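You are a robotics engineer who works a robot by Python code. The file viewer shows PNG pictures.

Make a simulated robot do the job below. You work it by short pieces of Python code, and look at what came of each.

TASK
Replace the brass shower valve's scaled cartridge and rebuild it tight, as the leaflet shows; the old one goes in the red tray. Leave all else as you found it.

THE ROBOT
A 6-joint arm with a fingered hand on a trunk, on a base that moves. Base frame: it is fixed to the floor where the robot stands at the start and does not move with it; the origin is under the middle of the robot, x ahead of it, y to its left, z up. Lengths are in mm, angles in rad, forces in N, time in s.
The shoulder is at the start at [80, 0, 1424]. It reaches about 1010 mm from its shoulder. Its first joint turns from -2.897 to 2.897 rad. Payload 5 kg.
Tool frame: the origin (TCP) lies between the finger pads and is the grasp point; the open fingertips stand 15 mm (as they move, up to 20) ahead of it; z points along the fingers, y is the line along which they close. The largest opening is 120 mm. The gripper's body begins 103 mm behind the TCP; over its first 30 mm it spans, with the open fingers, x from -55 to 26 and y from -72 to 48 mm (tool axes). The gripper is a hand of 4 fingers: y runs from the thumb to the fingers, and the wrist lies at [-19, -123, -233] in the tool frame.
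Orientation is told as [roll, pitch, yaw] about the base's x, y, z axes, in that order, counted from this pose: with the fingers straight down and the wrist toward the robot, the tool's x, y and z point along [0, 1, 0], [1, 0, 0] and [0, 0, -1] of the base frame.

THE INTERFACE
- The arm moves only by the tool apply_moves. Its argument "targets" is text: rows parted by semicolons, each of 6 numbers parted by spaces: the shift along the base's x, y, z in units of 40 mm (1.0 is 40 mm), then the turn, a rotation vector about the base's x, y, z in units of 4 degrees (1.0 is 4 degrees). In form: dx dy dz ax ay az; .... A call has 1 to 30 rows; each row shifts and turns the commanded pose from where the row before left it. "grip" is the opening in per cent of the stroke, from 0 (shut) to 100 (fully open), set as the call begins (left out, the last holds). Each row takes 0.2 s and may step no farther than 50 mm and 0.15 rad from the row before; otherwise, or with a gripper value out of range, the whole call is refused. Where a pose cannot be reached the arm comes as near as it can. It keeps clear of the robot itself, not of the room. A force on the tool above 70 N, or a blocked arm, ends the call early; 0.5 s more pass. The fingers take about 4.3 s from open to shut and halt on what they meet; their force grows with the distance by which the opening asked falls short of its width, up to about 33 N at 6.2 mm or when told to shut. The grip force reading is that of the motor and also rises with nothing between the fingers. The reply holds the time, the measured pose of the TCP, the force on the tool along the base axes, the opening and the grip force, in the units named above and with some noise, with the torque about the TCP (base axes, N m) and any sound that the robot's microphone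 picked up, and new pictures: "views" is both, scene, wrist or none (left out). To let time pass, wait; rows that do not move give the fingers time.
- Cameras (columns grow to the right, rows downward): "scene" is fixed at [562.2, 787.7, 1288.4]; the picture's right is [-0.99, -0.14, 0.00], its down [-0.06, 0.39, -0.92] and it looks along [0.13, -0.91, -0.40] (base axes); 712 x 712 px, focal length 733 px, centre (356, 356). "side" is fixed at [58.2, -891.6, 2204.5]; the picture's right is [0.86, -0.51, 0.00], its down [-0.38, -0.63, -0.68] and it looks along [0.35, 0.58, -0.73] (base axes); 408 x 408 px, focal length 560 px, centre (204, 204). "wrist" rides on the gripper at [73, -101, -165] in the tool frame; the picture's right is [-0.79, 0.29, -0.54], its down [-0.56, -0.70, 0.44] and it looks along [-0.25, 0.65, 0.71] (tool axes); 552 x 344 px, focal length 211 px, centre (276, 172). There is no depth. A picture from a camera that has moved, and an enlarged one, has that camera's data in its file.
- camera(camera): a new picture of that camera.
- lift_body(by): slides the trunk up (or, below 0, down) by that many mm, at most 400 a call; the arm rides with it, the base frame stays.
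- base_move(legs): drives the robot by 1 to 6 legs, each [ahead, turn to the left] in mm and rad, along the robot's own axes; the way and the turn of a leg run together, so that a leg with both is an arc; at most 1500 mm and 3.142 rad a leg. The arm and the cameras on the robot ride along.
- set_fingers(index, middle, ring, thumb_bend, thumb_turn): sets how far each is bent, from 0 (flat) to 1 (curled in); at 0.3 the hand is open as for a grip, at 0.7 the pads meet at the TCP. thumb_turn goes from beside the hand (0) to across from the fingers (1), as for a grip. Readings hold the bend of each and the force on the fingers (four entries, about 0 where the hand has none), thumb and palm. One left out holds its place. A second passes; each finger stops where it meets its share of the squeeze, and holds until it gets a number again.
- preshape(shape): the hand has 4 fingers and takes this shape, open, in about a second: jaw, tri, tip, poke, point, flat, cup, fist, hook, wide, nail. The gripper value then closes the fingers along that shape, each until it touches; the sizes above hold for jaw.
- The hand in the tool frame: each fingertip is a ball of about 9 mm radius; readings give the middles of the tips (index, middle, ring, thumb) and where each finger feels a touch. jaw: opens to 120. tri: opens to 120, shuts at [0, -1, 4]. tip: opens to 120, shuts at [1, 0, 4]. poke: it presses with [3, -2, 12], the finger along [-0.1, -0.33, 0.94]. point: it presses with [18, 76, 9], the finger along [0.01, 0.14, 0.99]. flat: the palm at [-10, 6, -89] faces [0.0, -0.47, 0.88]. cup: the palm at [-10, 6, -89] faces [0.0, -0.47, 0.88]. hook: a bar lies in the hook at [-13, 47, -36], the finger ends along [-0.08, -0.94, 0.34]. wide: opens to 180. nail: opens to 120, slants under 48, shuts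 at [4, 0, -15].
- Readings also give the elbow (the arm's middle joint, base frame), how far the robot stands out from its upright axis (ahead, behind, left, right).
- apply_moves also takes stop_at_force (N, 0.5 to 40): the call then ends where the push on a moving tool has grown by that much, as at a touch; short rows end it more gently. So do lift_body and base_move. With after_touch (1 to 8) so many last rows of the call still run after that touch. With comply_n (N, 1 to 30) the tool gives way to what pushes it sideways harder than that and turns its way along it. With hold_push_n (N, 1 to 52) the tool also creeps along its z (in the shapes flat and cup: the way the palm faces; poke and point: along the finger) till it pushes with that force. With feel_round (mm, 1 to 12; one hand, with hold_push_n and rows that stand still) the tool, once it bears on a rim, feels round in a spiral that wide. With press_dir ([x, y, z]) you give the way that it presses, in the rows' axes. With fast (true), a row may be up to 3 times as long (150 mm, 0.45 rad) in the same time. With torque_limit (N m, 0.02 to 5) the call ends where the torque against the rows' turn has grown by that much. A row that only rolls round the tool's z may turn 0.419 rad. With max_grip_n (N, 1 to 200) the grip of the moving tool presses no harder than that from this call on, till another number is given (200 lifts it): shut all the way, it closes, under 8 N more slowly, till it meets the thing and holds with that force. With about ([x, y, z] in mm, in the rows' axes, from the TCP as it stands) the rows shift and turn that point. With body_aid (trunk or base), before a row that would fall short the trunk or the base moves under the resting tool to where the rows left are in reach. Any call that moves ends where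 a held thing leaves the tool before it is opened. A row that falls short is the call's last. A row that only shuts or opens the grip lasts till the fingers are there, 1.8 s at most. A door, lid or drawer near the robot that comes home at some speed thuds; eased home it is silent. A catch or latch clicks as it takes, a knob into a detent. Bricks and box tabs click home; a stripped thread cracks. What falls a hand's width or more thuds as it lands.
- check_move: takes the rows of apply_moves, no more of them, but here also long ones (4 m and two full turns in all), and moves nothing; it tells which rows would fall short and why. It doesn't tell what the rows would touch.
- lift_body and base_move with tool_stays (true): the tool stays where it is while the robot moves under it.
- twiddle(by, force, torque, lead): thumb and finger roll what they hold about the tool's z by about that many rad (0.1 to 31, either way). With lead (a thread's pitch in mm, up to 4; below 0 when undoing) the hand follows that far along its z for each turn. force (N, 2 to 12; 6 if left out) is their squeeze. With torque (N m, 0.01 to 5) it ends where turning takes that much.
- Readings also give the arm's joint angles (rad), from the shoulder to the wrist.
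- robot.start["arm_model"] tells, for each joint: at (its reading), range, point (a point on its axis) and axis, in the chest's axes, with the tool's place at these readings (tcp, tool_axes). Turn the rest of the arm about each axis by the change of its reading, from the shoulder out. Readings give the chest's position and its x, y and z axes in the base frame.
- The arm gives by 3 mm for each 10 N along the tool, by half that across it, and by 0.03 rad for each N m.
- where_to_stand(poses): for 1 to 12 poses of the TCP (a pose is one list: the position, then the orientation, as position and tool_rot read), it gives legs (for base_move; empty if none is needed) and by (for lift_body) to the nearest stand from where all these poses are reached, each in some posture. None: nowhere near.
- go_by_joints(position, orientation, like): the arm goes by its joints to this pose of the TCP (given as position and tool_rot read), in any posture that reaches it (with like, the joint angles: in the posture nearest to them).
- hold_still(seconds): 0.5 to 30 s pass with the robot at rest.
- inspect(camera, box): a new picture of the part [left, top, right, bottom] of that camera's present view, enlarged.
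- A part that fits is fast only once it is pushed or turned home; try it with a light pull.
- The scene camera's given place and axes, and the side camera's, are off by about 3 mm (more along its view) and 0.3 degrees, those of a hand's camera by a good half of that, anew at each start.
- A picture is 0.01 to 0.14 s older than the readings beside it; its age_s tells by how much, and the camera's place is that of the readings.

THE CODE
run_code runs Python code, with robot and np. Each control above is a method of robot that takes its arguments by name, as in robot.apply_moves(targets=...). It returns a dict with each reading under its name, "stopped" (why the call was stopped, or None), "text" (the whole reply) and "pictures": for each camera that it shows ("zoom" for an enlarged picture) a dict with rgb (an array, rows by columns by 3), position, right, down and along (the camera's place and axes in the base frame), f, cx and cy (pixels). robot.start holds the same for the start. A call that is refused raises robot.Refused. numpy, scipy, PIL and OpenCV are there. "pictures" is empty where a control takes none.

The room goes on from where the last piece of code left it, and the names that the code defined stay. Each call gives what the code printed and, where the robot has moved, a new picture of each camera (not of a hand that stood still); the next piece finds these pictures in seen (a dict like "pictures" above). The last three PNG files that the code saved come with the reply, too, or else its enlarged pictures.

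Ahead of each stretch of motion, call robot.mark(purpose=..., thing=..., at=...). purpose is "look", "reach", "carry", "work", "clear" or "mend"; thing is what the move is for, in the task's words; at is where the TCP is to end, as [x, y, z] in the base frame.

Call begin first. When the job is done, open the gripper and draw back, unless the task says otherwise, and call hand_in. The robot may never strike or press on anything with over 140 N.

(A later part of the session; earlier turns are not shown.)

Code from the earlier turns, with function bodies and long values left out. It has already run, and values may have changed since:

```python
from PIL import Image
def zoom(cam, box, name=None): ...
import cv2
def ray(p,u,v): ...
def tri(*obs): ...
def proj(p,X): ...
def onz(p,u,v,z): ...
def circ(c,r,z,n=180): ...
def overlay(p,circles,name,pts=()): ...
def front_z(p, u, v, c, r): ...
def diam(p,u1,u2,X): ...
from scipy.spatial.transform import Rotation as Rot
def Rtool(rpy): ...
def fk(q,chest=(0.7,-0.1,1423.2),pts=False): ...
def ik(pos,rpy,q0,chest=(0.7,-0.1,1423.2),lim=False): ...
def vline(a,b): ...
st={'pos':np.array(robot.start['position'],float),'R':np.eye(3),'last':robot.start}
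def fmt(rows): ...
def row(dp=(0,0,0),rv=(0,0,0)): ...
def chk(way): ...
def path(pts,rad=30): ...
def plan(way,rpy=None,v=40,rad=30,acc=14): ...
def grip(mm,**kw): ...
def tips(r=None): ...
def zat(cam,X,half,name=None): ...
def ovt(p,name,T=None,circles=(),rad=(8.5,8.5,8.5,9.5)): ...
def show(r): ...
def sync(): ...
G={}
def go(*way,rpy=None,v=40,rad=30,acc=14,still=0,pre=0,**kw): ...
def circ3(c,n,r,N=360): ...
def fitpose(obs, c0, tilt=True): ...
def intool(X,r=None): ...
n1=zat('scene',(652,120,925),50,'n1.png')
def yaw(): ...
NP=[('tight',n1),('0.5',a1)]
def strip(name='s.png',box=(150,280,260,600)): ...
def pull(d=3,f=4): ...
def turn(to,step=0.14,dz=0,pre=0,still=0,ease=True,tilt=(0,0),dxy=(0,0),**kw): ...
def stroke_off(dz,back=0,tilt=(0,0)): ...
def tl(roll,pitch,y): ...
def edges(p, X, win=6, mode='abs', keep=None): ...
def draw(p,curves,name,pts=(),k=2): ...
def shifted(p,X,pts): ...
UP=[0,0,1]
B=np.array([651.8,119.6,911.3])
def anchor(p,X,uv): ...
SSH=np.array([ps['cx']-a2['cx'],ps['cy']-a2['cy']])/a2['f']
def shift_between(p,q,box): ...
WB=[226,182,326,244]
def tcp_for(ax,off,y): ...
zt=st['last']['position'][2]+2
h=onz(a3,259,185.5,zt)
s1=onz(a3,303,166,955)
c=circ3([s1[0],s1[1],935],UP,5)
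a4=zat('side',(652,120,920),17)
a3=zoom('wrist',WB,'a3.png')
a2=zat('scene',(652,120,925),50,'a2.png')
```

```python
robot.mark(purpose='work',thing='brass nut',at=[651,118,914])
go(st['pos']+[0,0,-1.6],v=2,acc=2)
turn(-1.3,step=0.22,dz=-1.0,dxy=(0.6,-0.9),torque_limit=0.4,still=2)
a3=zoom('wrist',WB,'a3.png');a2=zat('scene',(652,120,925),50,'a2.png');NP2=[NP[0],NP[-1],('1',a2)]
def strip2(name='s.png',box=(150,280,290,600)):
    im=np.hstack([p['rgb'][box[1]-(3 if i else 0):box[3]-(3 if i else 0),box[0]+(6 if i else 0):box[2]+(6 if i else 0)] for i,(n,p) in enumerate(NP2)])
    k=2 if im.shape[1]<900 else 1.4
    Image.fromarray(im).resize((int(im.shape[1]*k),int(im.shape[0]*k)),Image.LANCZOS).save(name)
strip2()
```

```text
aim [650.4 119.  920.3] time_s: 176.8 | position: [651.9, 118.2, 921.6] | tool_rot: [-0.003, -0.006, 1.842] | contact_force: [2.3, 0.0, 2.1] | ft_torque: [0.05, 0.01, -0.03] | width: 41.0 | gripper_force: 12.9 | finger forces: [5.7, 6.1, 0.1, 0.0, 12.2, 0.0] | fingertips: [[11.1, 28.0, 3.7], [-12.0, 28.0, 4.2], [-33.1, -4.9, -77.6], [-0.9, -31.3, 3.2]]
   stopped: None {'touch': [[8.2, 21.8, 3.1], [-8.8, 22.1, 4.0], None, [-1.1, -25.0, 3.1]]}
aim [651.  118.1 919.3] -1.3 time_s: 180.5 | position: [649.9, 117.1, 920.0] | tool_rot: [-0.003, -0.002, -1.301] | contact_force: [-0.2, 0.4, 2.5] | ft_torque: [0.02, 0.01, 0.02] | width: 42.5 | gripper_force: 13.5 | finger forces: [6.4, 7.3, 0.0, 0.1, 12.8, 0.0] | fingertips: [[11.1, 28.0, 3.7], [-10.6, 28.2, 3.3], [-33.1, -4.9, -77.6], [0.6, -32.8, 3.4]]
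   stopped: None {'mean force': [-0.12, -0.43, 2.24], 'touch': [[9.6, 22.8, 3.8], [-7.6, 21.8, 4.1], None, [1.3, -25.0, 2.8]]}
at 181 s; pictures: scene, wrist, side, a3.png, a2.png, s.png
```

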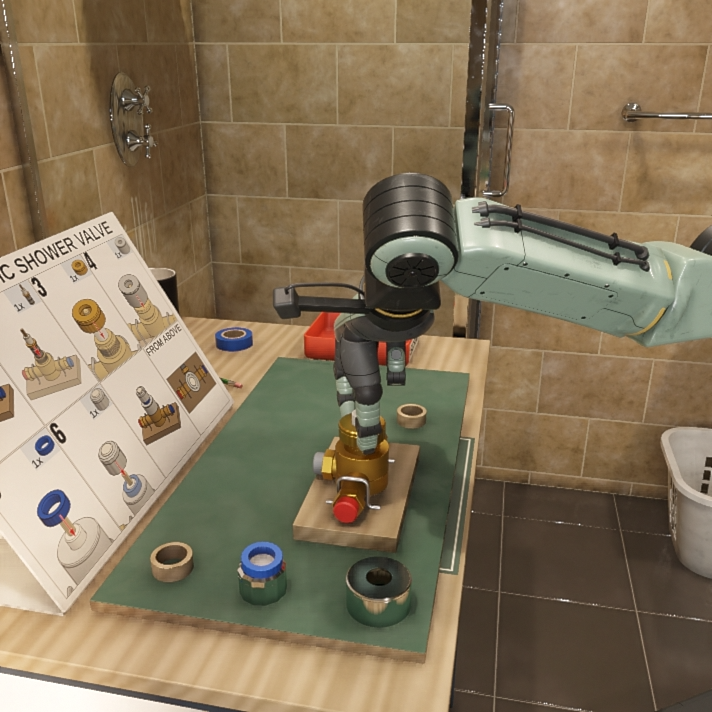

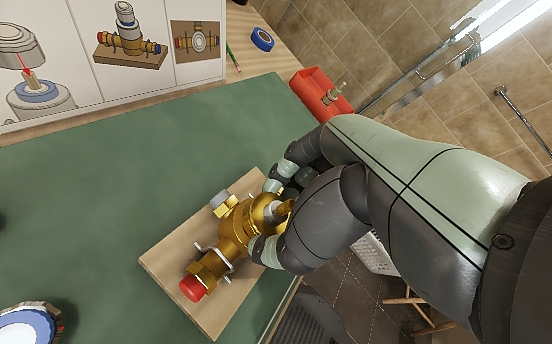

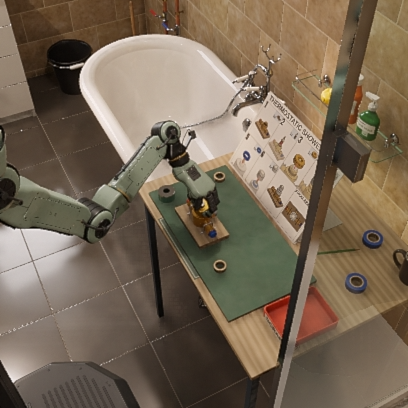

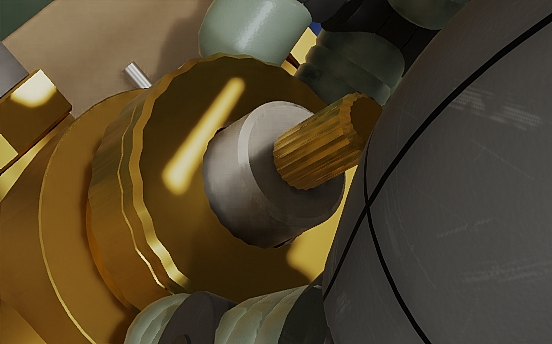

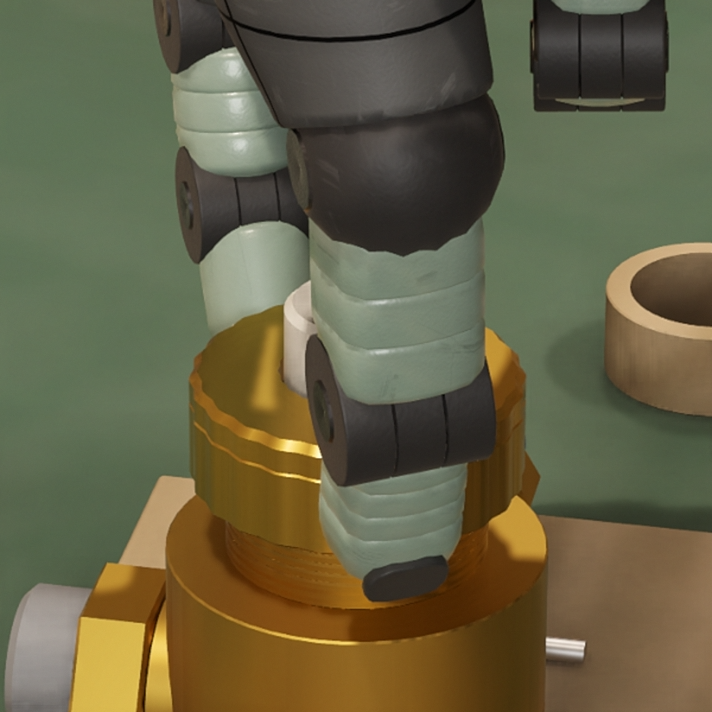

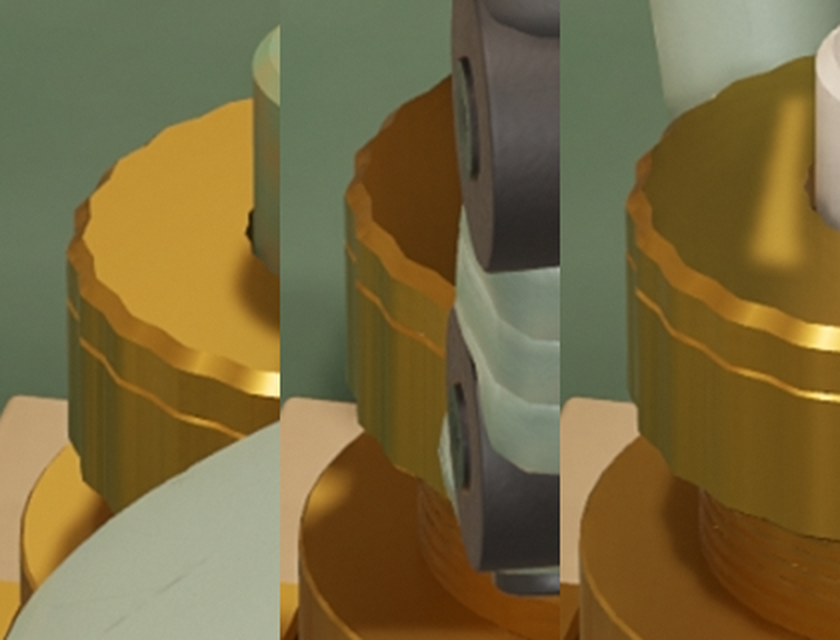

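```python
def stroke_on(back=0,force=16,lim=0.3,step=0.28,dz=-0.8):
    grip(62)
    turn(1.84,step=0.36,dz=back)
    grip(0,max_grip_n=force)
    return turn(-1.3,step=step,dz=dz,torque_limit=lim)
st['pos']+=np.array([-0.2,-0.4,0.5])
for i,b in enumerate((-1.5,0,0,0)):
    r=stroke_on(back=b)
    a2=zat('scene',(652,120,925),50);NP2.append((str(i+2),a2))
    if r['stopped'] or r.get('heard') or abs(r['ft_torque'][2])>0.15 or np.linalg.norm(r['contact_force'])>9: break
strip2()
```

```text
time_s: 182.0 | position: [650.0, 117.1, 919.0] | tool_rot: [-0.003, -0.002, -1.299] | contact_force: [-0.2, 0.2, 0.0] | ft_torque: [-0.01, -0.02, 0.0] | width: 62.0 | gripper_force: 0.0 | finger forces: [0.1, 0.0, 0.0, 0.1, 0.1, 0.0] | fingertips: [[12.0, 38.9, 3.4], [-10.9, 40.2, 4.1], [-33.0, -6.7, -67.2], [0.3, -42.2, 3.5]]
   stopped: None {'mean force': [0.28, -0.07, 1.17]}
aim [650.8 117.7 918.3] 1.84 time_s: 184.7 | position: [651.7, 117.4, 917.9] | tool_rot: [-0.005, 0.0, 1.841] | contact_force: [-0.1, -0.2, -0.6] | ft_torque: [0.03, 0.03, -0.02] | width: 62.0 | gripper_force: 0.0 | finger forces: [0.2, 0.0, 0.1, 0.0, 0.0, 0.0] | fingertips: [[12.0, 39.9, 3.3], [-10.9, 40.2, 4.1], [-33.4, -7.9, -65.0], [0.3, -42.2, 3.5]]
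time_s: 186.4 | position: [651.9, 117.7, 917.6] | tool_rot: [-0.005, -0.002, 1.841] | contact_force: [-0.1, 1.6, 0.0] | ft_torque: [0.01, 0.02, -0.02] | width: 42.5 | gripper_force: 15.6 | finger forces: [6.6, 8.0, 0.0, 0.1, 13.5, 0.0] | fingertips: [[11.9, 30.4, 3.6], [-11.5, 29.9, 4.3], [-32.4, -8.8, -72.7], [-0.2, -29.5, 3.2]]
   stopped: None {'mean force': [-0.02, 0.68, 0.11], 'touch': [[10.2, 23.6, 4.5], [-9.1, 24.2, 3.6], None, [0.6, -23.2, 3.3]]}
aim [650.8 117.7 917.5] -1.3 time_s: 189.5 | position: [650.6, 117.1, 916.8] | tool_rot: [-0.001, -0.005, -1.304] | contact_force: [1.6, 3.2, -0.9] | ft_torque: [0.08, 0.05, 0.08] | width: 41.3 | gripper_force: 15.9 | finger forces: [6.3, 6.7, 0.0, 0.0, 15.2, 0.1] | fingertips: [[12.1, 29.2, 4.0], [-11.1, 29.2, 4.2], [-33.2, -4.9, -78.5], [0.6, -31.4, 4.0]]
   stopped: None {'touch': [[9.4, 22.4, 3.9], [-7.9, 22.5, 4.0], None, [0.2, -23.9, 3.9]]}
time_s: 190.9 | position: [650.7, 116.5, 916.4] | tool_rot: [-0.003, -0.005, -1.299] | contact_force: [-0.4, -0.1, -0.1] | ft_torque: [0.03, 0.0, 0.01] | width: 61.4 | gripper_force: 0.0 | finger forces: [0.1, 0.1, 0.0, 0.1, 0.0, 0.0] | fingertips: [[11.2, 38.4, 5.2], [-11.3, 39.3, 5.6], [-33.3, -8.5, -67.4], [0.7, -41.8, 4.1]]
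   stopped: None {'mean force': [0.23, 0.94, 0.11]}
aim [650.8 117.7 917.5] 1.84 time_s: 193.7 | position: [650.3, 117.6, 915.8] | tool_rot: [-0.007, 0.0, 1.844] | contact_force: [1.0, -0.3, 0.2] | ft_torque: [-0.05, 0.01, 0.03] | width: 61.8 | gripper_force: 0.0 | finger forces: [0.1, 0.1, 0.0, 0.1, 0.0, 0.0] | fingertips: [[10.8, 39.4, 5.1], [-11.3, 39.3, 5.6], [-33.0, -8.3, -65.5], [0.0, -41.3, 3.8]]
time_s: 195.4 | position: [649.9, 117.4, 915.5] | tool_rot: [-0.002, -0.002, 1.845] | contact_force: [0.3, 0.0, -0.6] | ft_torque: [-0.04, -0.03, 0.04] | width: 41.0 | gripper_force: 15.8 | finger forces: [7.3, 8.2, 0.1, 0.0, 15.7, 0.0] | fingertips: [[10.8, 28.6, 4.7], [-11.9, 29.4, 5.0], [-32.4, -8.1, -72.2], [-0.3, -30.9, 2.8]]
   stopped: None {'mean force': [-0.07, 0.38, -0.21], 'touch': [[9.3, 23.6, 4.4], [-9.6, 23.8, 5.4], None, [0.3, -24.3, 3.6]]}
aim [650.8 117.7 916.7] -1.3 time_s: 198.4 | position: [651.9, 117.5, 915.8] | tool_rot: [-0.002, -0.005, -1.305] | contact_force: [3.2, 4.4, 0.9] | ft_torque: [0.01, -0.01, 0.06] | width: 39.2 | gripper_force: 16.1 | finger forces: [7.2, 7.3, 0.0, 0.1, 17.2, 0.0] | fingertips: [[12.6, 27.9, 5.4], [-11.1, 29.0, 5.2], [-34.6, -4.7, -77.5], [1.2, -31.2, 3.9]]
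   stopped: None {'touch': [[10.2, 21.4, 4.8], [-8.1, 23.0, 5.4], None, [1.0, -23.4, 4.2]]}
time_s: 200.4 | position: [650.6, 118.6, 916.3] | tool_rot: [-0.001, -0.007, -1.304] | contact_force: [0.9, 0.3, -0.1] | ft_torque: [0.01, 0.01, -0.04] | width: 61.7 | gripper_force: 0.1 | finger forces: [0.0, 0.1, 0.1, 0.0, 0.1, 0.1] | fingertips: [[11.1, 40.2, 5.4], [-11.1, 39.8, 4.8], [-33.1, -8.2, -65.9], [-0.3, -41.8, 4.2]]
   stopped: None {'mean force': [1.36, 0.56, -0.49]}
aim [650.8 117.7 916.7] 1.84 time_s: 203.2 | position: [650.2, 118.3, 916.7] | tool_rot: [-0.008, 0.0, 1.843] | contact_force: [0.0, 0.6, -0.1] | ft_torque: [0.02, 0.01, 0.0] | width: 61.7 | gripper_force: 0.0 | finger forces: [0.0, 0.0, 0.1, 0.0, 0.0, 0.1] | fingertips: [[11.1, 40.2, 5.4], [-11.1, 39.8, 4.8], [-33.0, -7.5, -64.8], [-0.5, -40.5, 4.1]]
time_s: 204.9 | position: [649.9, 116.8, 914.9] | tool_rot: [-0.004, -0.001, 1.839] | contact_force: [0.2, 1.9, -1.6] | ft_torque: [0.02, 0.03, 0.01] | width: 38.5 | gripper_force: 16.0 | finger forces: [7.4, 8.3, 0.0, 0.0, 14.6, 0.0] | fingertips: [[11.4, 27.3, 5.4], [-11.4, 29.4, 5.5], [-33.1, -7.7, -71.7], [-0.1, -31.4, 4.1]]
   stopped: None {'mean force': [-0.06, 0.95, 0.28], 'touch': [[8.9, 21.9, 4.7], [-9.3, 22.6, 5.3], None, [-0.5, -23.3, 4.1]]}
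aim [650.8 117.7 915.9] -1.3 time_s: 208.0 | position: [651.1, 116.2, 913.9] | tool_rot: [-0.001, 0.001, -1.304] | contact_force: [4.7, 0.0, -0.3] | ft_torque: [-0.01, -0.06, 0.0] | width: 40.6 | gripper_force: 15.7 | finger forces: [9.0, 8.0, 0.1, 0.1, 15.9, 0.0] | fingertips: [[10.2, 27.4, 4.6], [-13.1, 28.0, 4.9], [-33.4, -4.1, -77.1], [0.2, -32.5, 3.4]]
   stopped: None {'touch': [[9.0, 20.8, 3.9], [-9.5, 22.0, 4.7], None, [0.8, -25.0, 2.9]]}
time_s: 210.3 | position: [651.3, 116.4, 913.7] | tool_rot: [-0.002, -0.001, -1.307] | contact_force: [0.3, 0.8, 0.0] | ft_torque: [0.02, 0.02, 0.02] | width: 62.1 | gripper_force: 0.1 | finger forces: [0.0, 0.0, 0.0, 0.0, 0.1, 0.0] | fingertips: [[11.4, 40.2, 5.1], [-10.7, 40.7, 3.5], [-32.9, -8.5, -66.4], [0.0, -41.3, 2.8]]
   stopped: None {'mean force': [0.39, -0.1, 0.53]}
aim [650.8 117.7 915.9] 1.84 time_s: 213.1 | position: [651.1, 116.3, 915.0] | tool_rot: [-0.005, 0.001, 1.842] | contact_force: [0.7, 0.7, -1.0] | ft_torque: [0.02, 0.03, 0.0] | width: 62.9 | gripper_force: 0.0 | finger forces: [0.0, 0.0, 0.0, 0.0, 0.0, 0.1] | fingertips: [[11.0, 39.2, 5.1], [-10.7, 40.7, 3.5], [-32.8, -7.7, -65.2], [0.0, -41.3, 2.8]]
time_s: 214.8 | position: [650.6, 116.1, 914.5] | tool_rot: [-0.002, -0.003, 1.842] | contact_force: [-0.3, 0.7, -0.2] | ft_torque: [-0.02, 0.02, -0.01] | width: 42.2 | gripper_force: 15.8 | finger forces: [7.1, 7.0, 0.0, 0.1, 13.4, 0.1] | fingertips: [[10.5, 28.7, 5.2], [-10.6, 30.0, 4.0], [-33.0, -8.6, -70.9], [0.1, -31.1, 3.3]]
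   stopped: None {'mean force': [-0.13, 0.17, 0.12], 'touch': [[8.8, 23.4, 5.3], [-10.4, 24.0, 4.3], None, [0.2, -22.8, 2.8]]}
aim [650.8 117.7 915.1] -1.3 time_s: 217.8 | position: [651.1, 117.8, 913.7] | tool_rot: [-0.002, -0.001, -1.297] | contact_force: [1.7, 2.8, 1.1] | ft_torque: [0.03, -0.01, 0.02] | width: 42.4 | gripper_force: 15.5 | finger forces: [6.7, 6.6, 0.0, 0.1, 15.4, 0.0] | fingertips: [[12.0, 29.3, 4.0], [-10.7, 29.4, 4.5], [-33.1, -4.8, -77.5], [1.1, -31.1, 3.5]]
   stopped: None {'touch': [[9.8, 21.3, 4.0], [-8.4, 22.5, 4.3], None, [1.3, -23.3, 3.1]]}
at 218 s; pictures: scene, wrist, side, s.png
```

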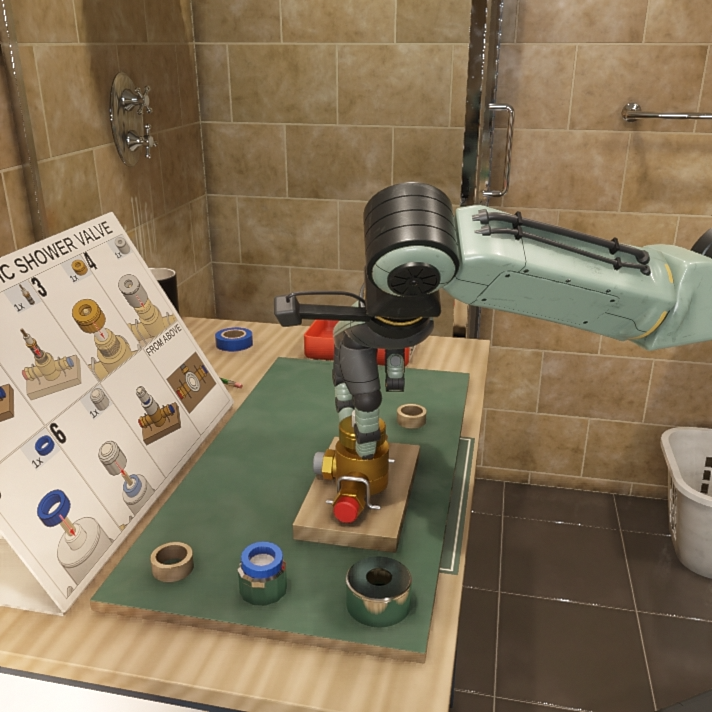

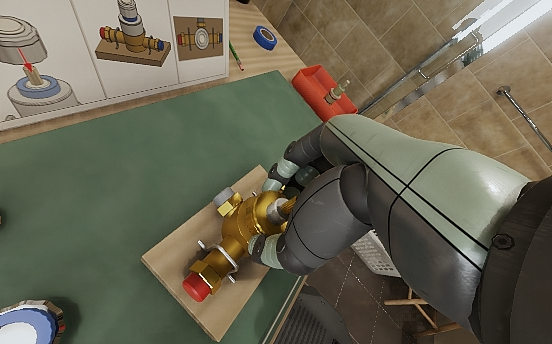

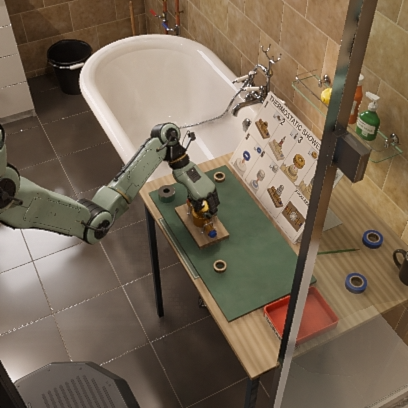

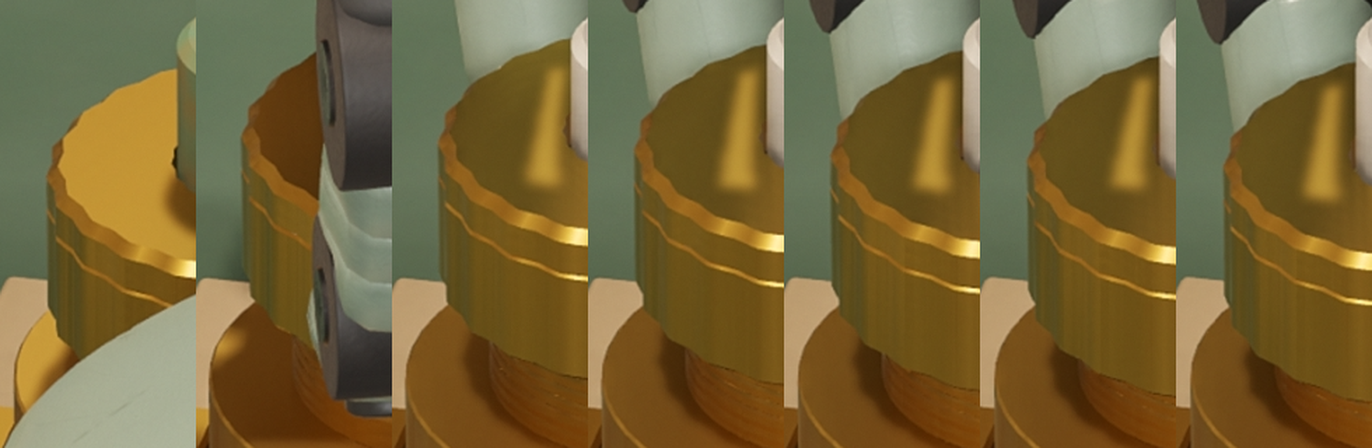

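```python
print(robot.check_move(targets=fmt([row(rv=(0,0,1.85)),row(rv=(0,0,1.85)),row(rv=(0,0,-1.9)),row(rv=(0,0,-1.92))]))['text'])
grip(62)
turn(2.4,step=0.36,dxy=(0.5,0.3))
grip(0,max_grip_n=28)
r=turn(-1.4,step=0.16,dz=-0.9,torque_limit=0.25)
a2=zat('scene',(652,120,925),50,'a2.png');NP2.append(('6',a2));NP2=[NP2[0]]+NP2[-2:];strip2()
```

```text
every row is in reach
fingertips at the last pose, as now bent (base frame): [[667.0, 90.0, 909.0], [644.0, 86.0, 909.0], [617.0, 117.0, 991.0], [647.0, 148.0, 910.0]]
time_s: 219.1 | position: [650.8, 115.4, 913.8] | tool_rot: [-0.001, 0.001, -1.299] | contact_force: [1.0, -0.1, -0.5] | ft_torque: [-0.02, -0.04, 0.01] | width: 60.9 | gripper_force: 0.1 | finger forces: [0.0, 0.1, 0.0, 0.0, 0.0, 0.1] | fingertips: [[10.5, 39.5, 5.3], [-10.1, 38.8, 4.1], [-32.8, -8.2, -67.2], [0.2, -40.1, 3.4]]
   stopped: None {'mean force': [0.77, 1.29, 0.3]}
aim [651.3 118.  915.1] 2.4 time_s: 222.3 | position: [650.4, 115.5, 913.7] | tool_rot: [-0.006, 0.001, 2.41] | contact_force: [0.0, 0.3, -0.5] | ft_torque: [-0.01, 0.0, -0.03] | width: 61.6 | gripper_force: 0.0 | finger forces: [0.0, 0.0, 0.1, 0.0, 0.1, 0.1] | fingertips: [[10.5, 39.5, 5.3], [-10.1, 38.8, 4.1], [-33.1, -8.0, -65.9], [0.2, -40.1, 3.4]]
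time_s: 224.0 | position: [650.9, 115.2, 913.6] | tool_rot: [-0.004, 0.002, 2.408] | contact_force: [-0.6, -1.3, 0.0] | ft_torque: [-0.02, 0.0, 0.01] | width: 39.4 | gripper_force: 27.7 | finger forces: [11.5, 12.1, 0.0, 0.0, 24.9, 0.0] | fingertips: [[11.4, 27.8, 3.8], [-10.8, 28.9, 4.1], [-33.3, -7.7, -72.4], [-0.4, -31.9, 3.5]]
   stopped: None {'mean force': [0.31, -0.17, -0.09], 'touch': [[8.9, 21.6, 3.9], [-10.1, 22.9, 3.7], None, [0.4, -23.7, 3.1]]}
aim [651.3 118.  913.1] -0.77 time_s: 228.9 | position: [652.4, 118.7, 913.1] | tool_rot: [0.005, -0.001, -0.772] | contact_force: [-1.3, 2.8, -0.2] | ft_torque: [0.02, 0.0, 0.19] | width: 37.6 | gripper_force: 27.9 | finger forces: [13.2, 11.9, 0.1, 0.1, 26.2, 0.0] | fingertips: [[12.8, 27.6, 5.3], [-12.2, 29.5, 4.1], [-33.1, -4.3, -76.3], [-2.8, -31.1, 2.6]]
   stopped: stopped in row 22: the torque grew by the amount asked; the commanded pose is now the measured one {'touch': [[10.5, 22.3, 4.8], [-8.7, 23.0, 4.3], None, [-2.6, -24.5, 3.2]], 'stopped in row 22': 'the torque grew by the amount asked; the commanded pose is now the measured one'}
at 229 s; pictures: scene, wrist, side, a2.png, s.png
```

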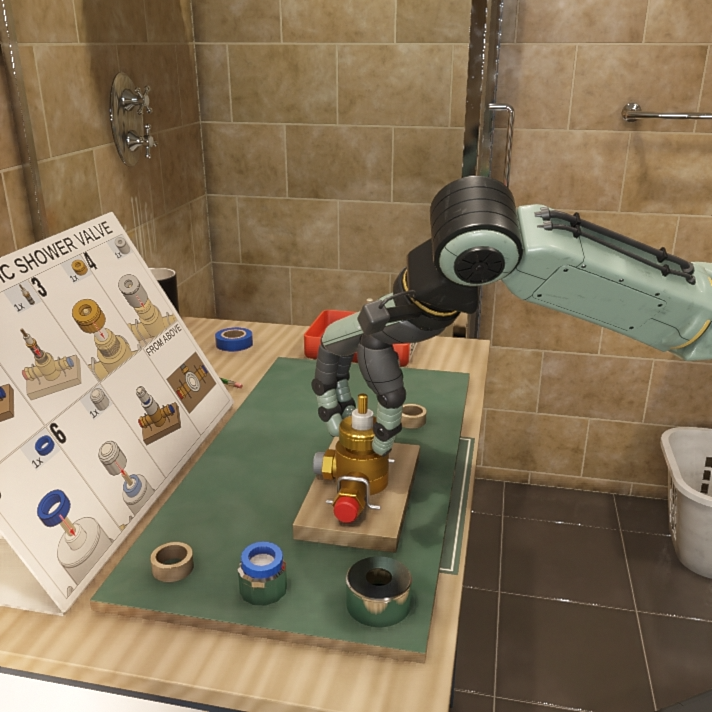

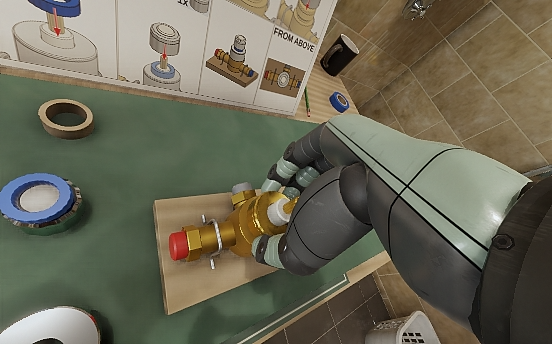

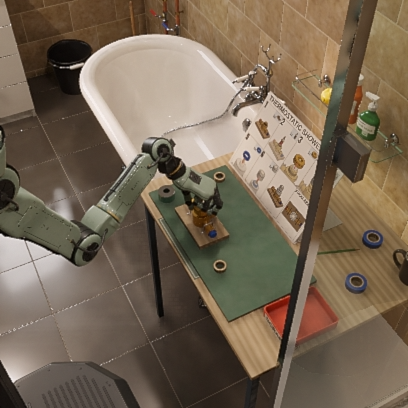

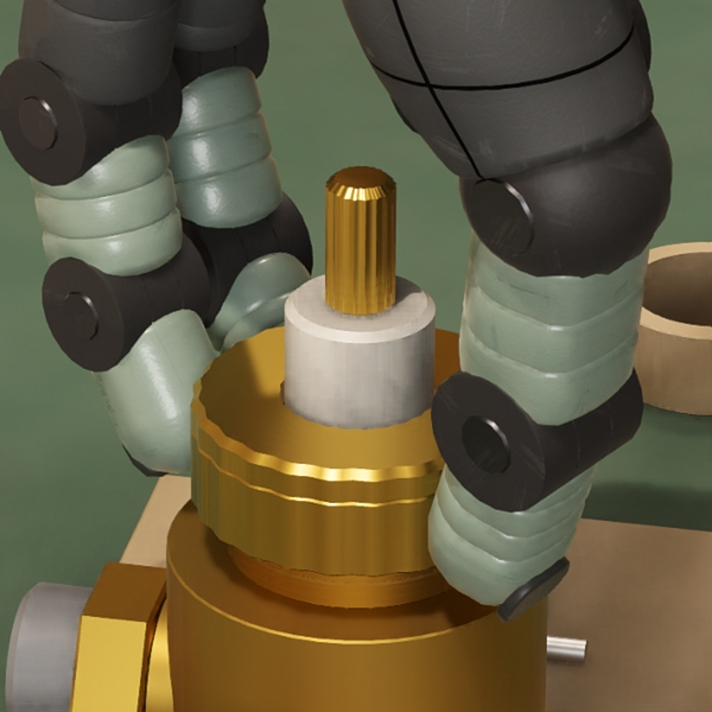

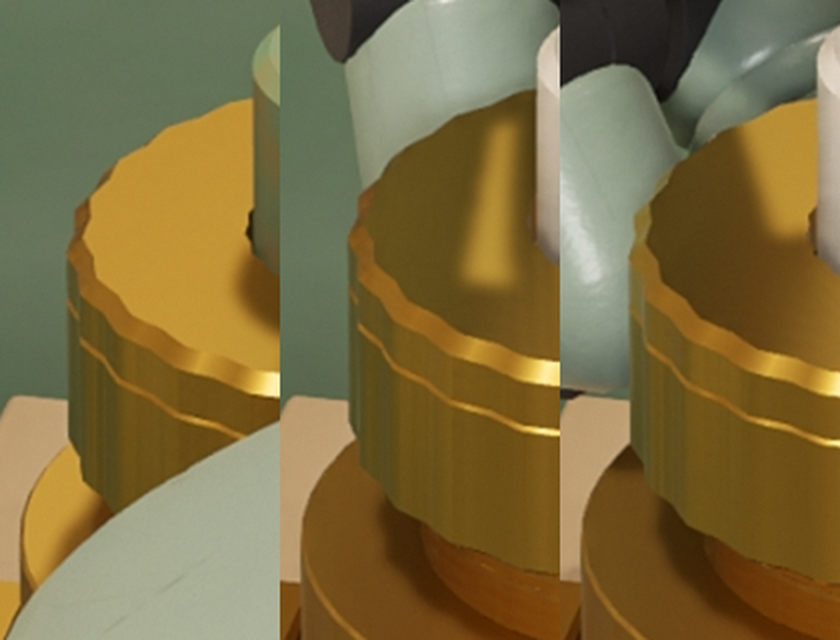

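```python
pre_t=a2
r=turn(-1.12,step=0.035,ease=False,torque_limit=0.45,max_grip_n=200)
a2=zat('scene',(652,120,925),50,'a2.png')
im=np.vstack([p['rgb'][400:600,170:450] for p in (pre_t,a2)]);Image.fromarray(im).resize((840,1200),Image.LANCZOS).save('s.png')
print(shift_between(pre_t,a2,(20,600,400,695)))
```

```text
aim [651.3 118.  913.1] -1.12 time_s: 232.5 | position: [656.7, 119.9, 912.3] | tool_rot: [0.006, 0.004, -1.11] | contact_force: [10.0, 2.9, 0.5] | ft_torque: [0.02, -0.03, 0.22] | width: 35.3 | gripper_force: 33.4 | finger forces: [14.1, 18.9, 0.0, 0.0, 27.2, 0.0] | fingertips: [[10.9, 24.0, 3.8], [-11.2, 30.4, 3.6], [-33.1, -4.3, -76.3], [8.1, -26.8, 2.7]]
   stopped: None {'touch': [[7.7, 18.9, 4.1], [-10.7, 23.9, 4.5], None, [5.9, -21.2, 3.5]]}
(np.int64(12), np.int64(-3), 0.81)
at 232 s; pictures: scene, wrist, side, a2.png, s.png
```

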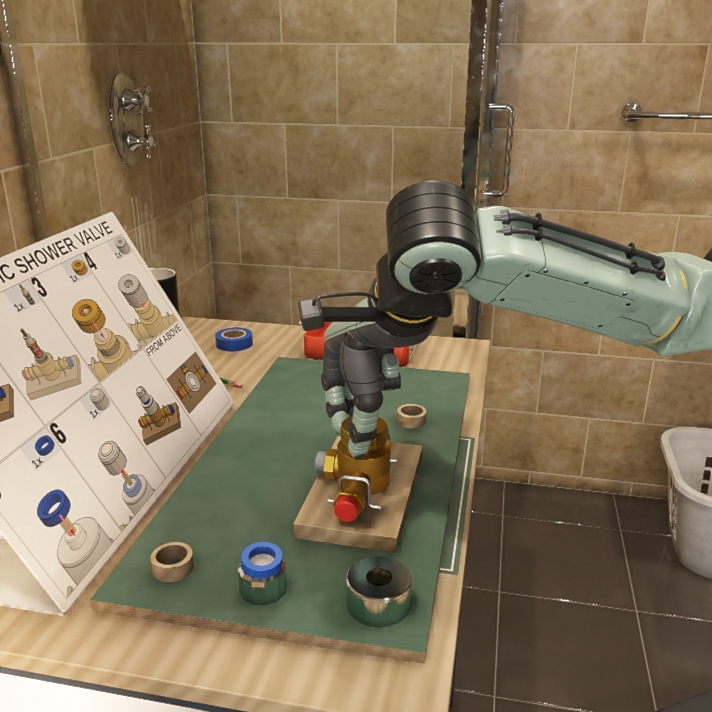

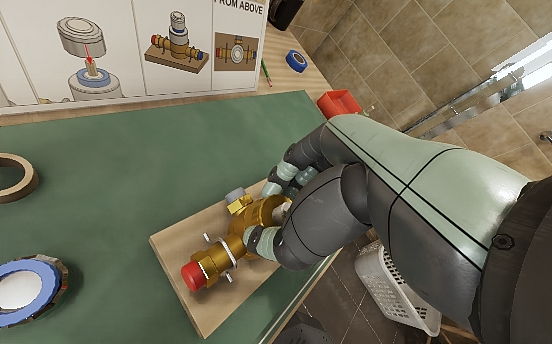

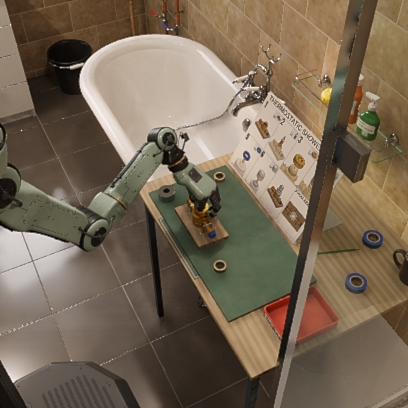

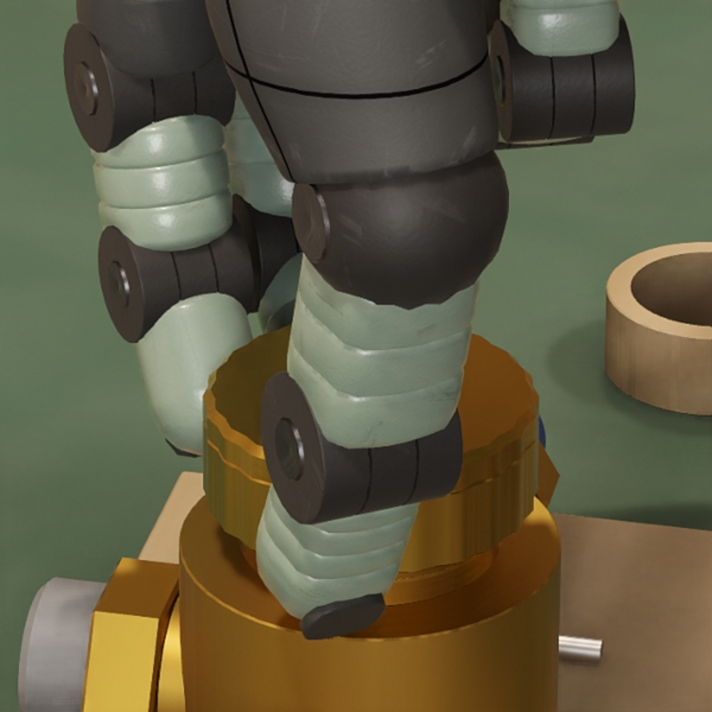

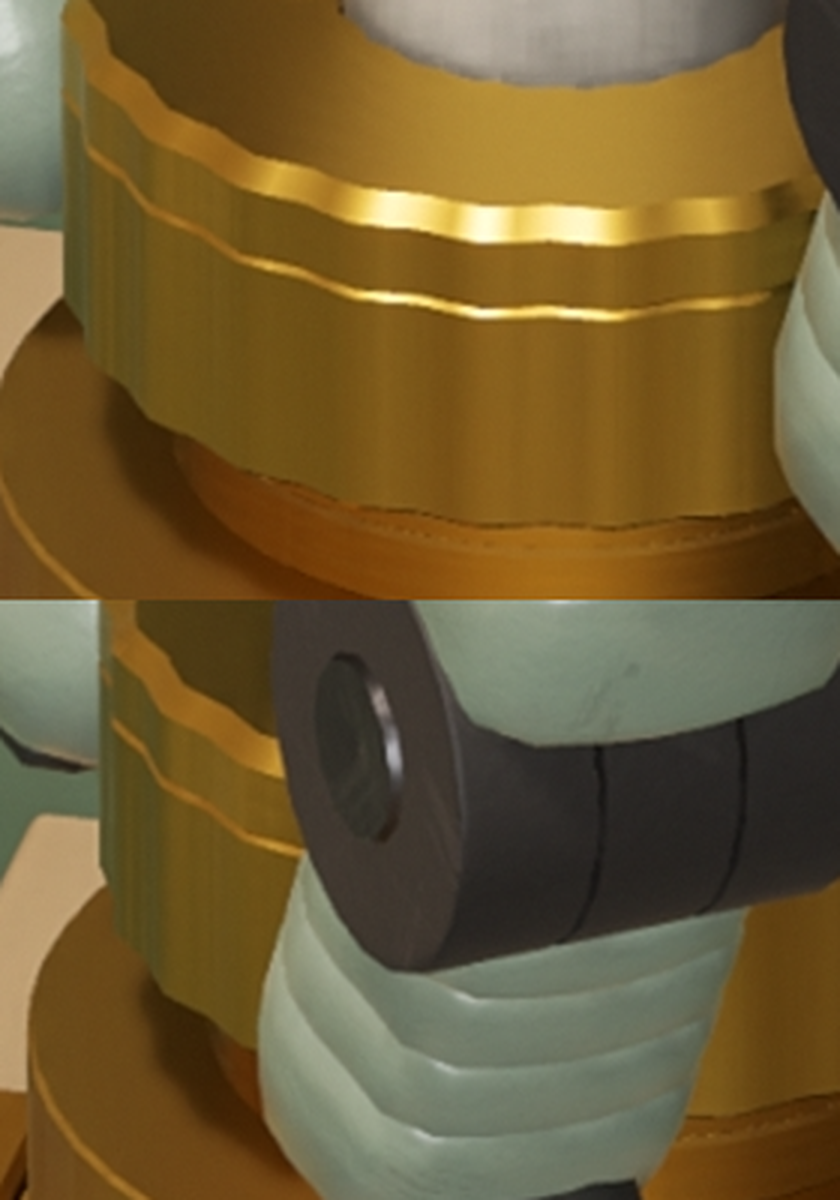

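```python
post_t=a2
robot.mark(purpose='mend',thing='brass nut',at=[650,117,913])
grip(68)
a2=zat('scene',(652,120,925),50,'a2.png');a3=zoom('wrist',[216,176,346,257],'a3.png');a4=zat('side',(652,120,920),25,'a4.png')
print(shift_between(pre_t,a2,(20,600,400,695)),shift_between(G['old']['side0'],a4,(120,300,300,390)))
```

```text
time_s: 235.3 | position: [655.5, 120.1, 913.4] | tool_rot: [0.008, 0.003, -1.113] | contact_force: [-0.2, 0.7, -0.7] | ft_torque: [0.0, 0.02, 0.03] | width: 68.3 | gripper_force: 0.0 | finger forces: [0.0, 0.0, 0.0, 0.0, 0.1, 0.0] | fingertips: [[11.7, 43.2, 3.9], [-10.4, 44.3, 5.3], [-33.8, -8.9, -65.9], [0.2, -44.8, 4.0]]
   stopped: None {'mean force': [1.01, 0.51, -0.1]}
(np.int64(12), np.int64(-3), 0.81) (np.int64(-4), np.int64(7), 0.71)
at 235 s; pictures: scene, wrist, side, a2.png, a3.png, a4.png
```

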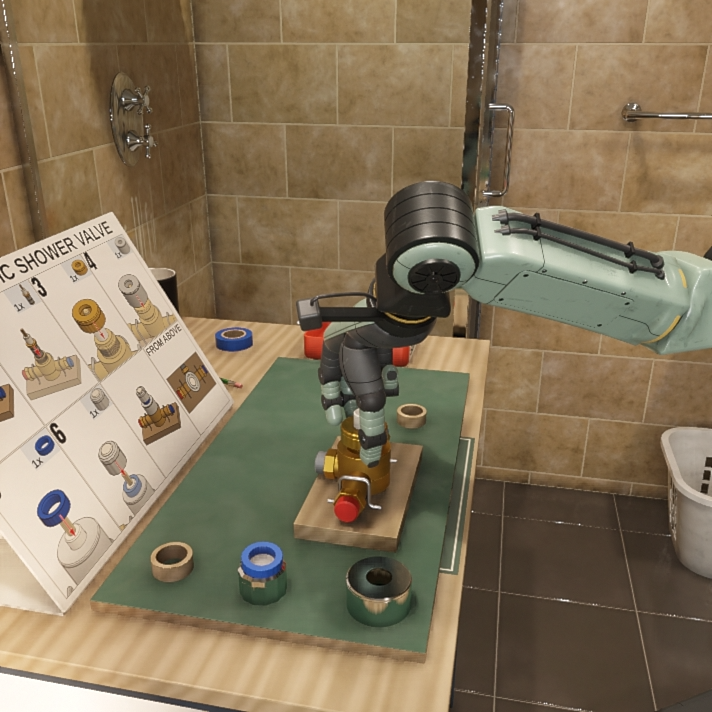

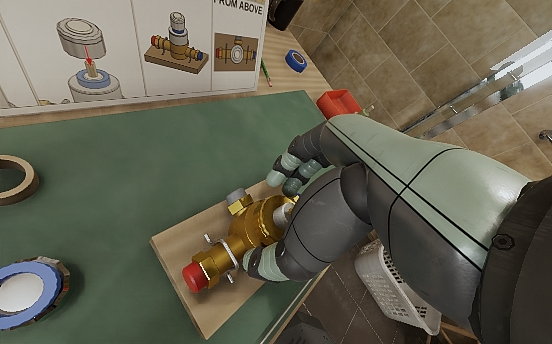

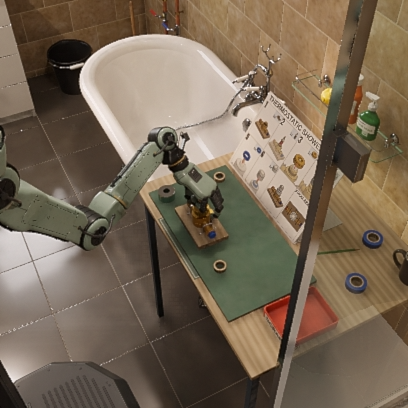

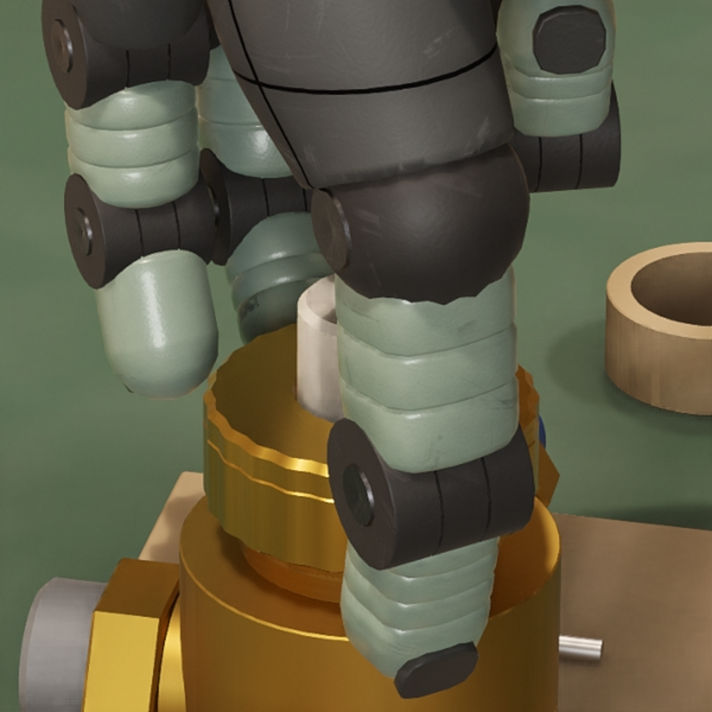

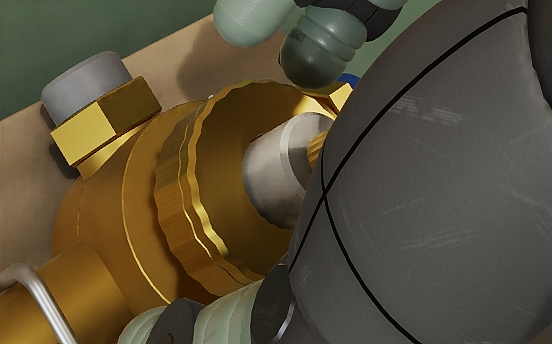

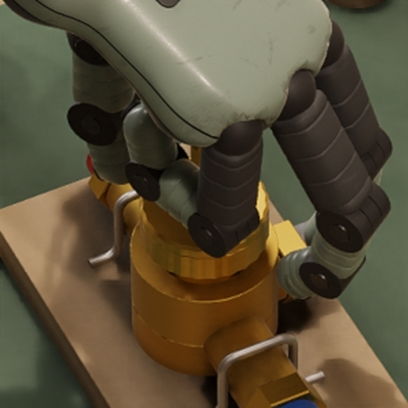

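```python
def unwrap(p,du,dv,r=24.3):
    q=dict(p);q['cx']=p['cx']+SSH[0]*p['f']+du;q['cy']=p['cy']+SSH[1]*p['f']+dv
    th=np.radians(np.arange(20,110,0.1));zz=np.arange(921,899,-0.1)
    TH,ZZ=np.meshgrid(th,zz);X=np.stack([B[0]+r*np.cos(TH),B[1]+r*np.sin(TH),ZZ],-1)
    uv=proj(q,X);return cv2.remap(np.ascontiguousarray(p['rgb']),(uv[...,0]-.5).astype(np.float32),(uv[...,1]-.5).astype(np.float32),cv2.INTER_CUBIC)
sh=[shift_between(G['old']['scene0'],p,(20,600,400,695)) for p in (NP2[1][1],pre_t)];print(sh)
rel_t=a2
U=[unwrap(n1,0,0),unwrap(NP2[1][1],*sh[0][:2]),unwrap(pre_t,*sh[1][:2]),unwrap(rel_t,sh[1][0]+12.5,sh[1][1]-3)]
im=np.vstack(U).copy();im[:,::150]=(255,255,255)
Image.fromarray(im).save('s.png')
```

```text
[(np.int64(7), np.int64(-4), 0.82), (np.int64(7), np.int64(-5), 0.81)]
at 235 s; pictures: s.png
```

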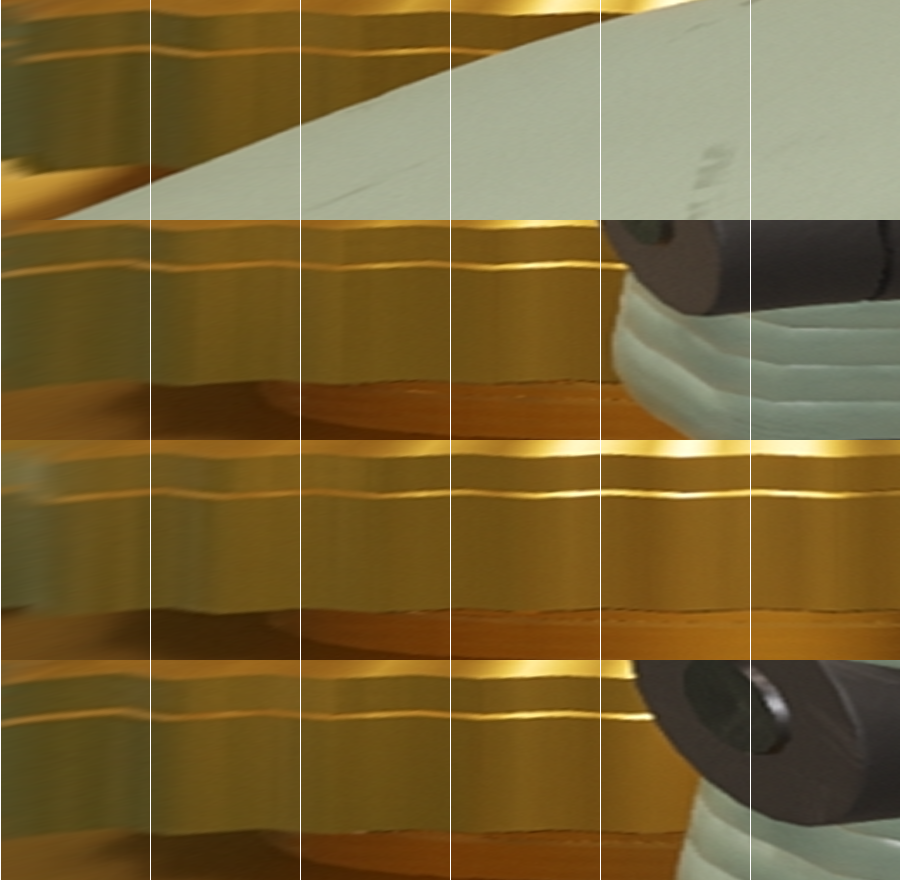

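```python
st['pos']=np.array([655.0,119.9,913.3]);st['R']=Rot.from_euler('xyz',[0.006,0.002,-1.115]).as_matrix()
AX=np.array([649.35,117.1])
go((649.9,117.2,913.0),rpy=[0,0,-0.1],v=1,acc=1)
r=grip(0,max_grip_n=23)
def centre(r=None):
    r=r or st['last'];T=np.array([t[:2] for t in r['touch'] if t is not None])
    A=2*(T[1:]-T[0]);b=(T[1:]**2).sum(1)-(T[0]**2).sum();c=np.linalg.solve(A,b)
    return c,np.linalg.norm(T[0]-c),(np.array(r['position'])+Rtool(r['tool_rot'])@np.r_[c,4])[:2]
print(centre())
t0=zat('scene',(652,120,925),50,'a2.png')
```

```text
aim [649.9 117.2 913. ] time_s: 237.5 | position: [646.2, 116.2, 911.8] | tool_rot: [0.001, 0.002, -0.107] | contact_force: [-0.3, 0.1, 0.0] | ft_torque: [-0.02, -0.02, 0.02] | width: 68.6 | gripper_force: 0.0 | finger forces: [0.1, 0.1, 0.0, 0.0, 0.1, 0.0] | fingertips: [[11.7, 43.2, 3.9], [-11.1, 42.4, 4.9], [-33.1, -8.7, -65.3], [0.2, -44.8, 4.0]]
time_s: 239.6 | position: [646.4, 115.8, 911.6] | tool_rot: [0.002, 0.002, -0.108] | contact_force: [1.1, 0.0, -0.6] | ft_torque: [0.0, -0.03, 0.04] | width: 41.6 | gripper_force: 23.0 | finger forces: [9.8, 11.5, 0.0, 0.0, 21.2, 0.0] | fingertips: [[12.2, 30.6, 4.0], [-10.9, 30.3, 5.6], [-32.5, -8.7, -72.3], [0.0, -28.4, 3.4]]
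   stopped: None {'mean force': [0.55, -0.2, 0.02], 'touch': [[9.4, 25.3, 4.9], [-9.0, 24.0, 5.3], None, [0.9, -21.6, 2.4]]}
(array([1.77, 2.46]), np.float64(24.078656714354715), array([649.03, 117.3 ]))
at 240 s; pictures: scene, wrist, side, a2.png
```

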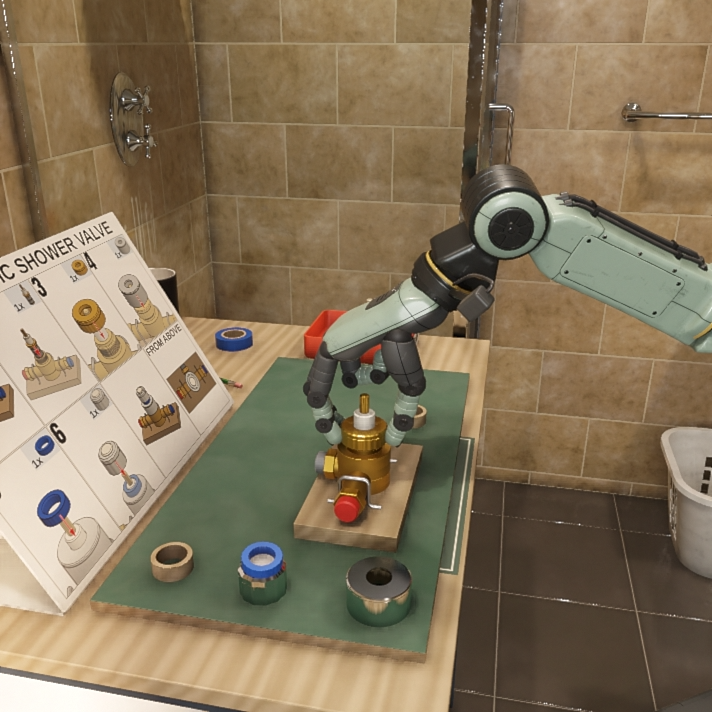

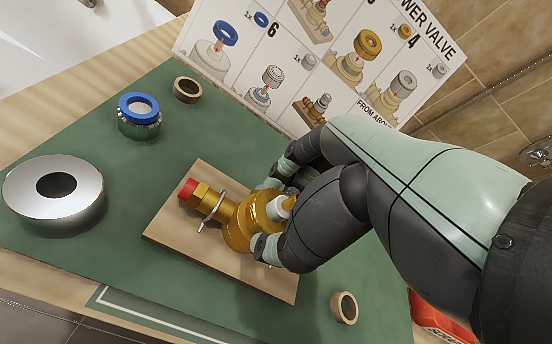

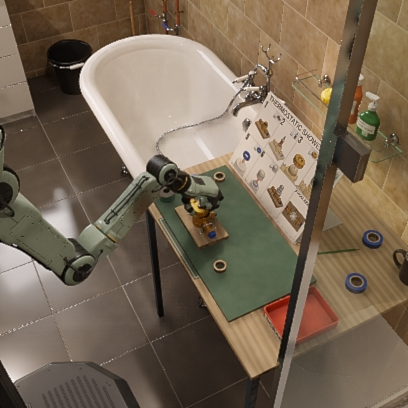

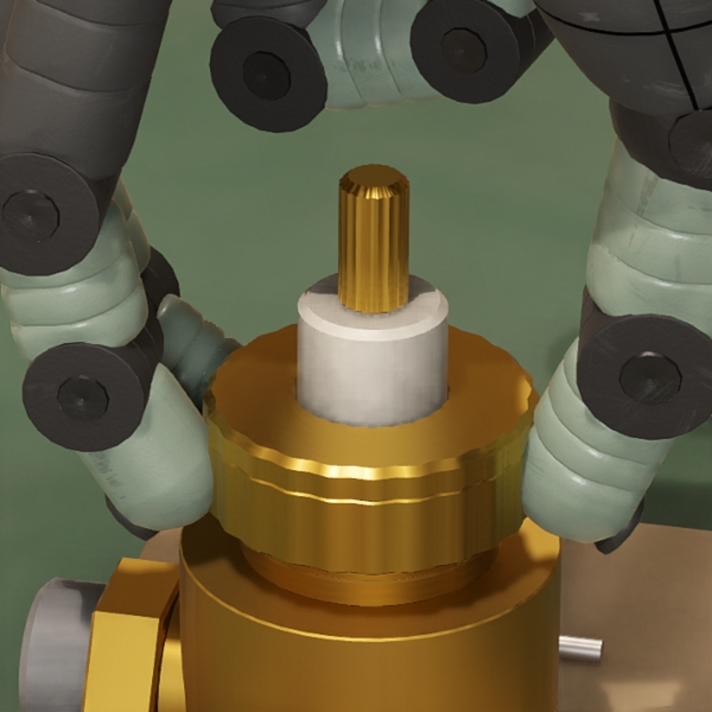

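```python
st['pos']=np.array([647.0,116.0,912.3])
robot.mark(purpose='work',thing='brass nut',at=[647,116,912])
r=turn(-0.22,step=0.03,ease=False,torque_limit=0.55,about=[2.6,1.4,0],still=2)
t1=zat('scene',(652,120,925),50,'a2.png')
print(shift_between(t0,t1,(20,600,600,695)))
def unw_show(ps_):
    U=[]
    for p in ps_:
        s=shift_between(t0,p,(20,600,600,695));U.append(unwrap(p,19.5+s[0],-8+s[1]))
    im=np.vstack(U).copy();im[:,::150]=(255,255,255);Image.fromarray(im).save('s.png')
unw_show([t0,t1])
```

```text
aim [647.  116.  912.3] -0.22 time_s: 241.6 | position: [648.0, 118.5, 912.3] | tool_rot: [0.001, 0.002, -0.213] | contact_force: [0.5, -0.3, 0.4] | ft_torque: [0.02, 0.01, 0.33] | width: 38.9 | gripper_force: 23.3 | finger forces: [10.3, 12.5, 0.0, 0.0, 20.7, 0.0] | fingertips: [[12.0, 30.2, 5.1], [-10.9, 30.3, 5.6], [-32.5, -5.0, -77.6], [-2.8, -29.1, 3.0]]
   stopped: None {'mean force': [0.45, -0.38, 0.09], 'touch': [[9.3, 24.9, 4.9], [-8.6, 25.5, 4.0], None, [-3.4, -22.3, 3.3]]}
(np.int64(0), np.int64(0), 0.97)
at 242 s; pictures: scene, wrist, side, a2.png, s.png
```

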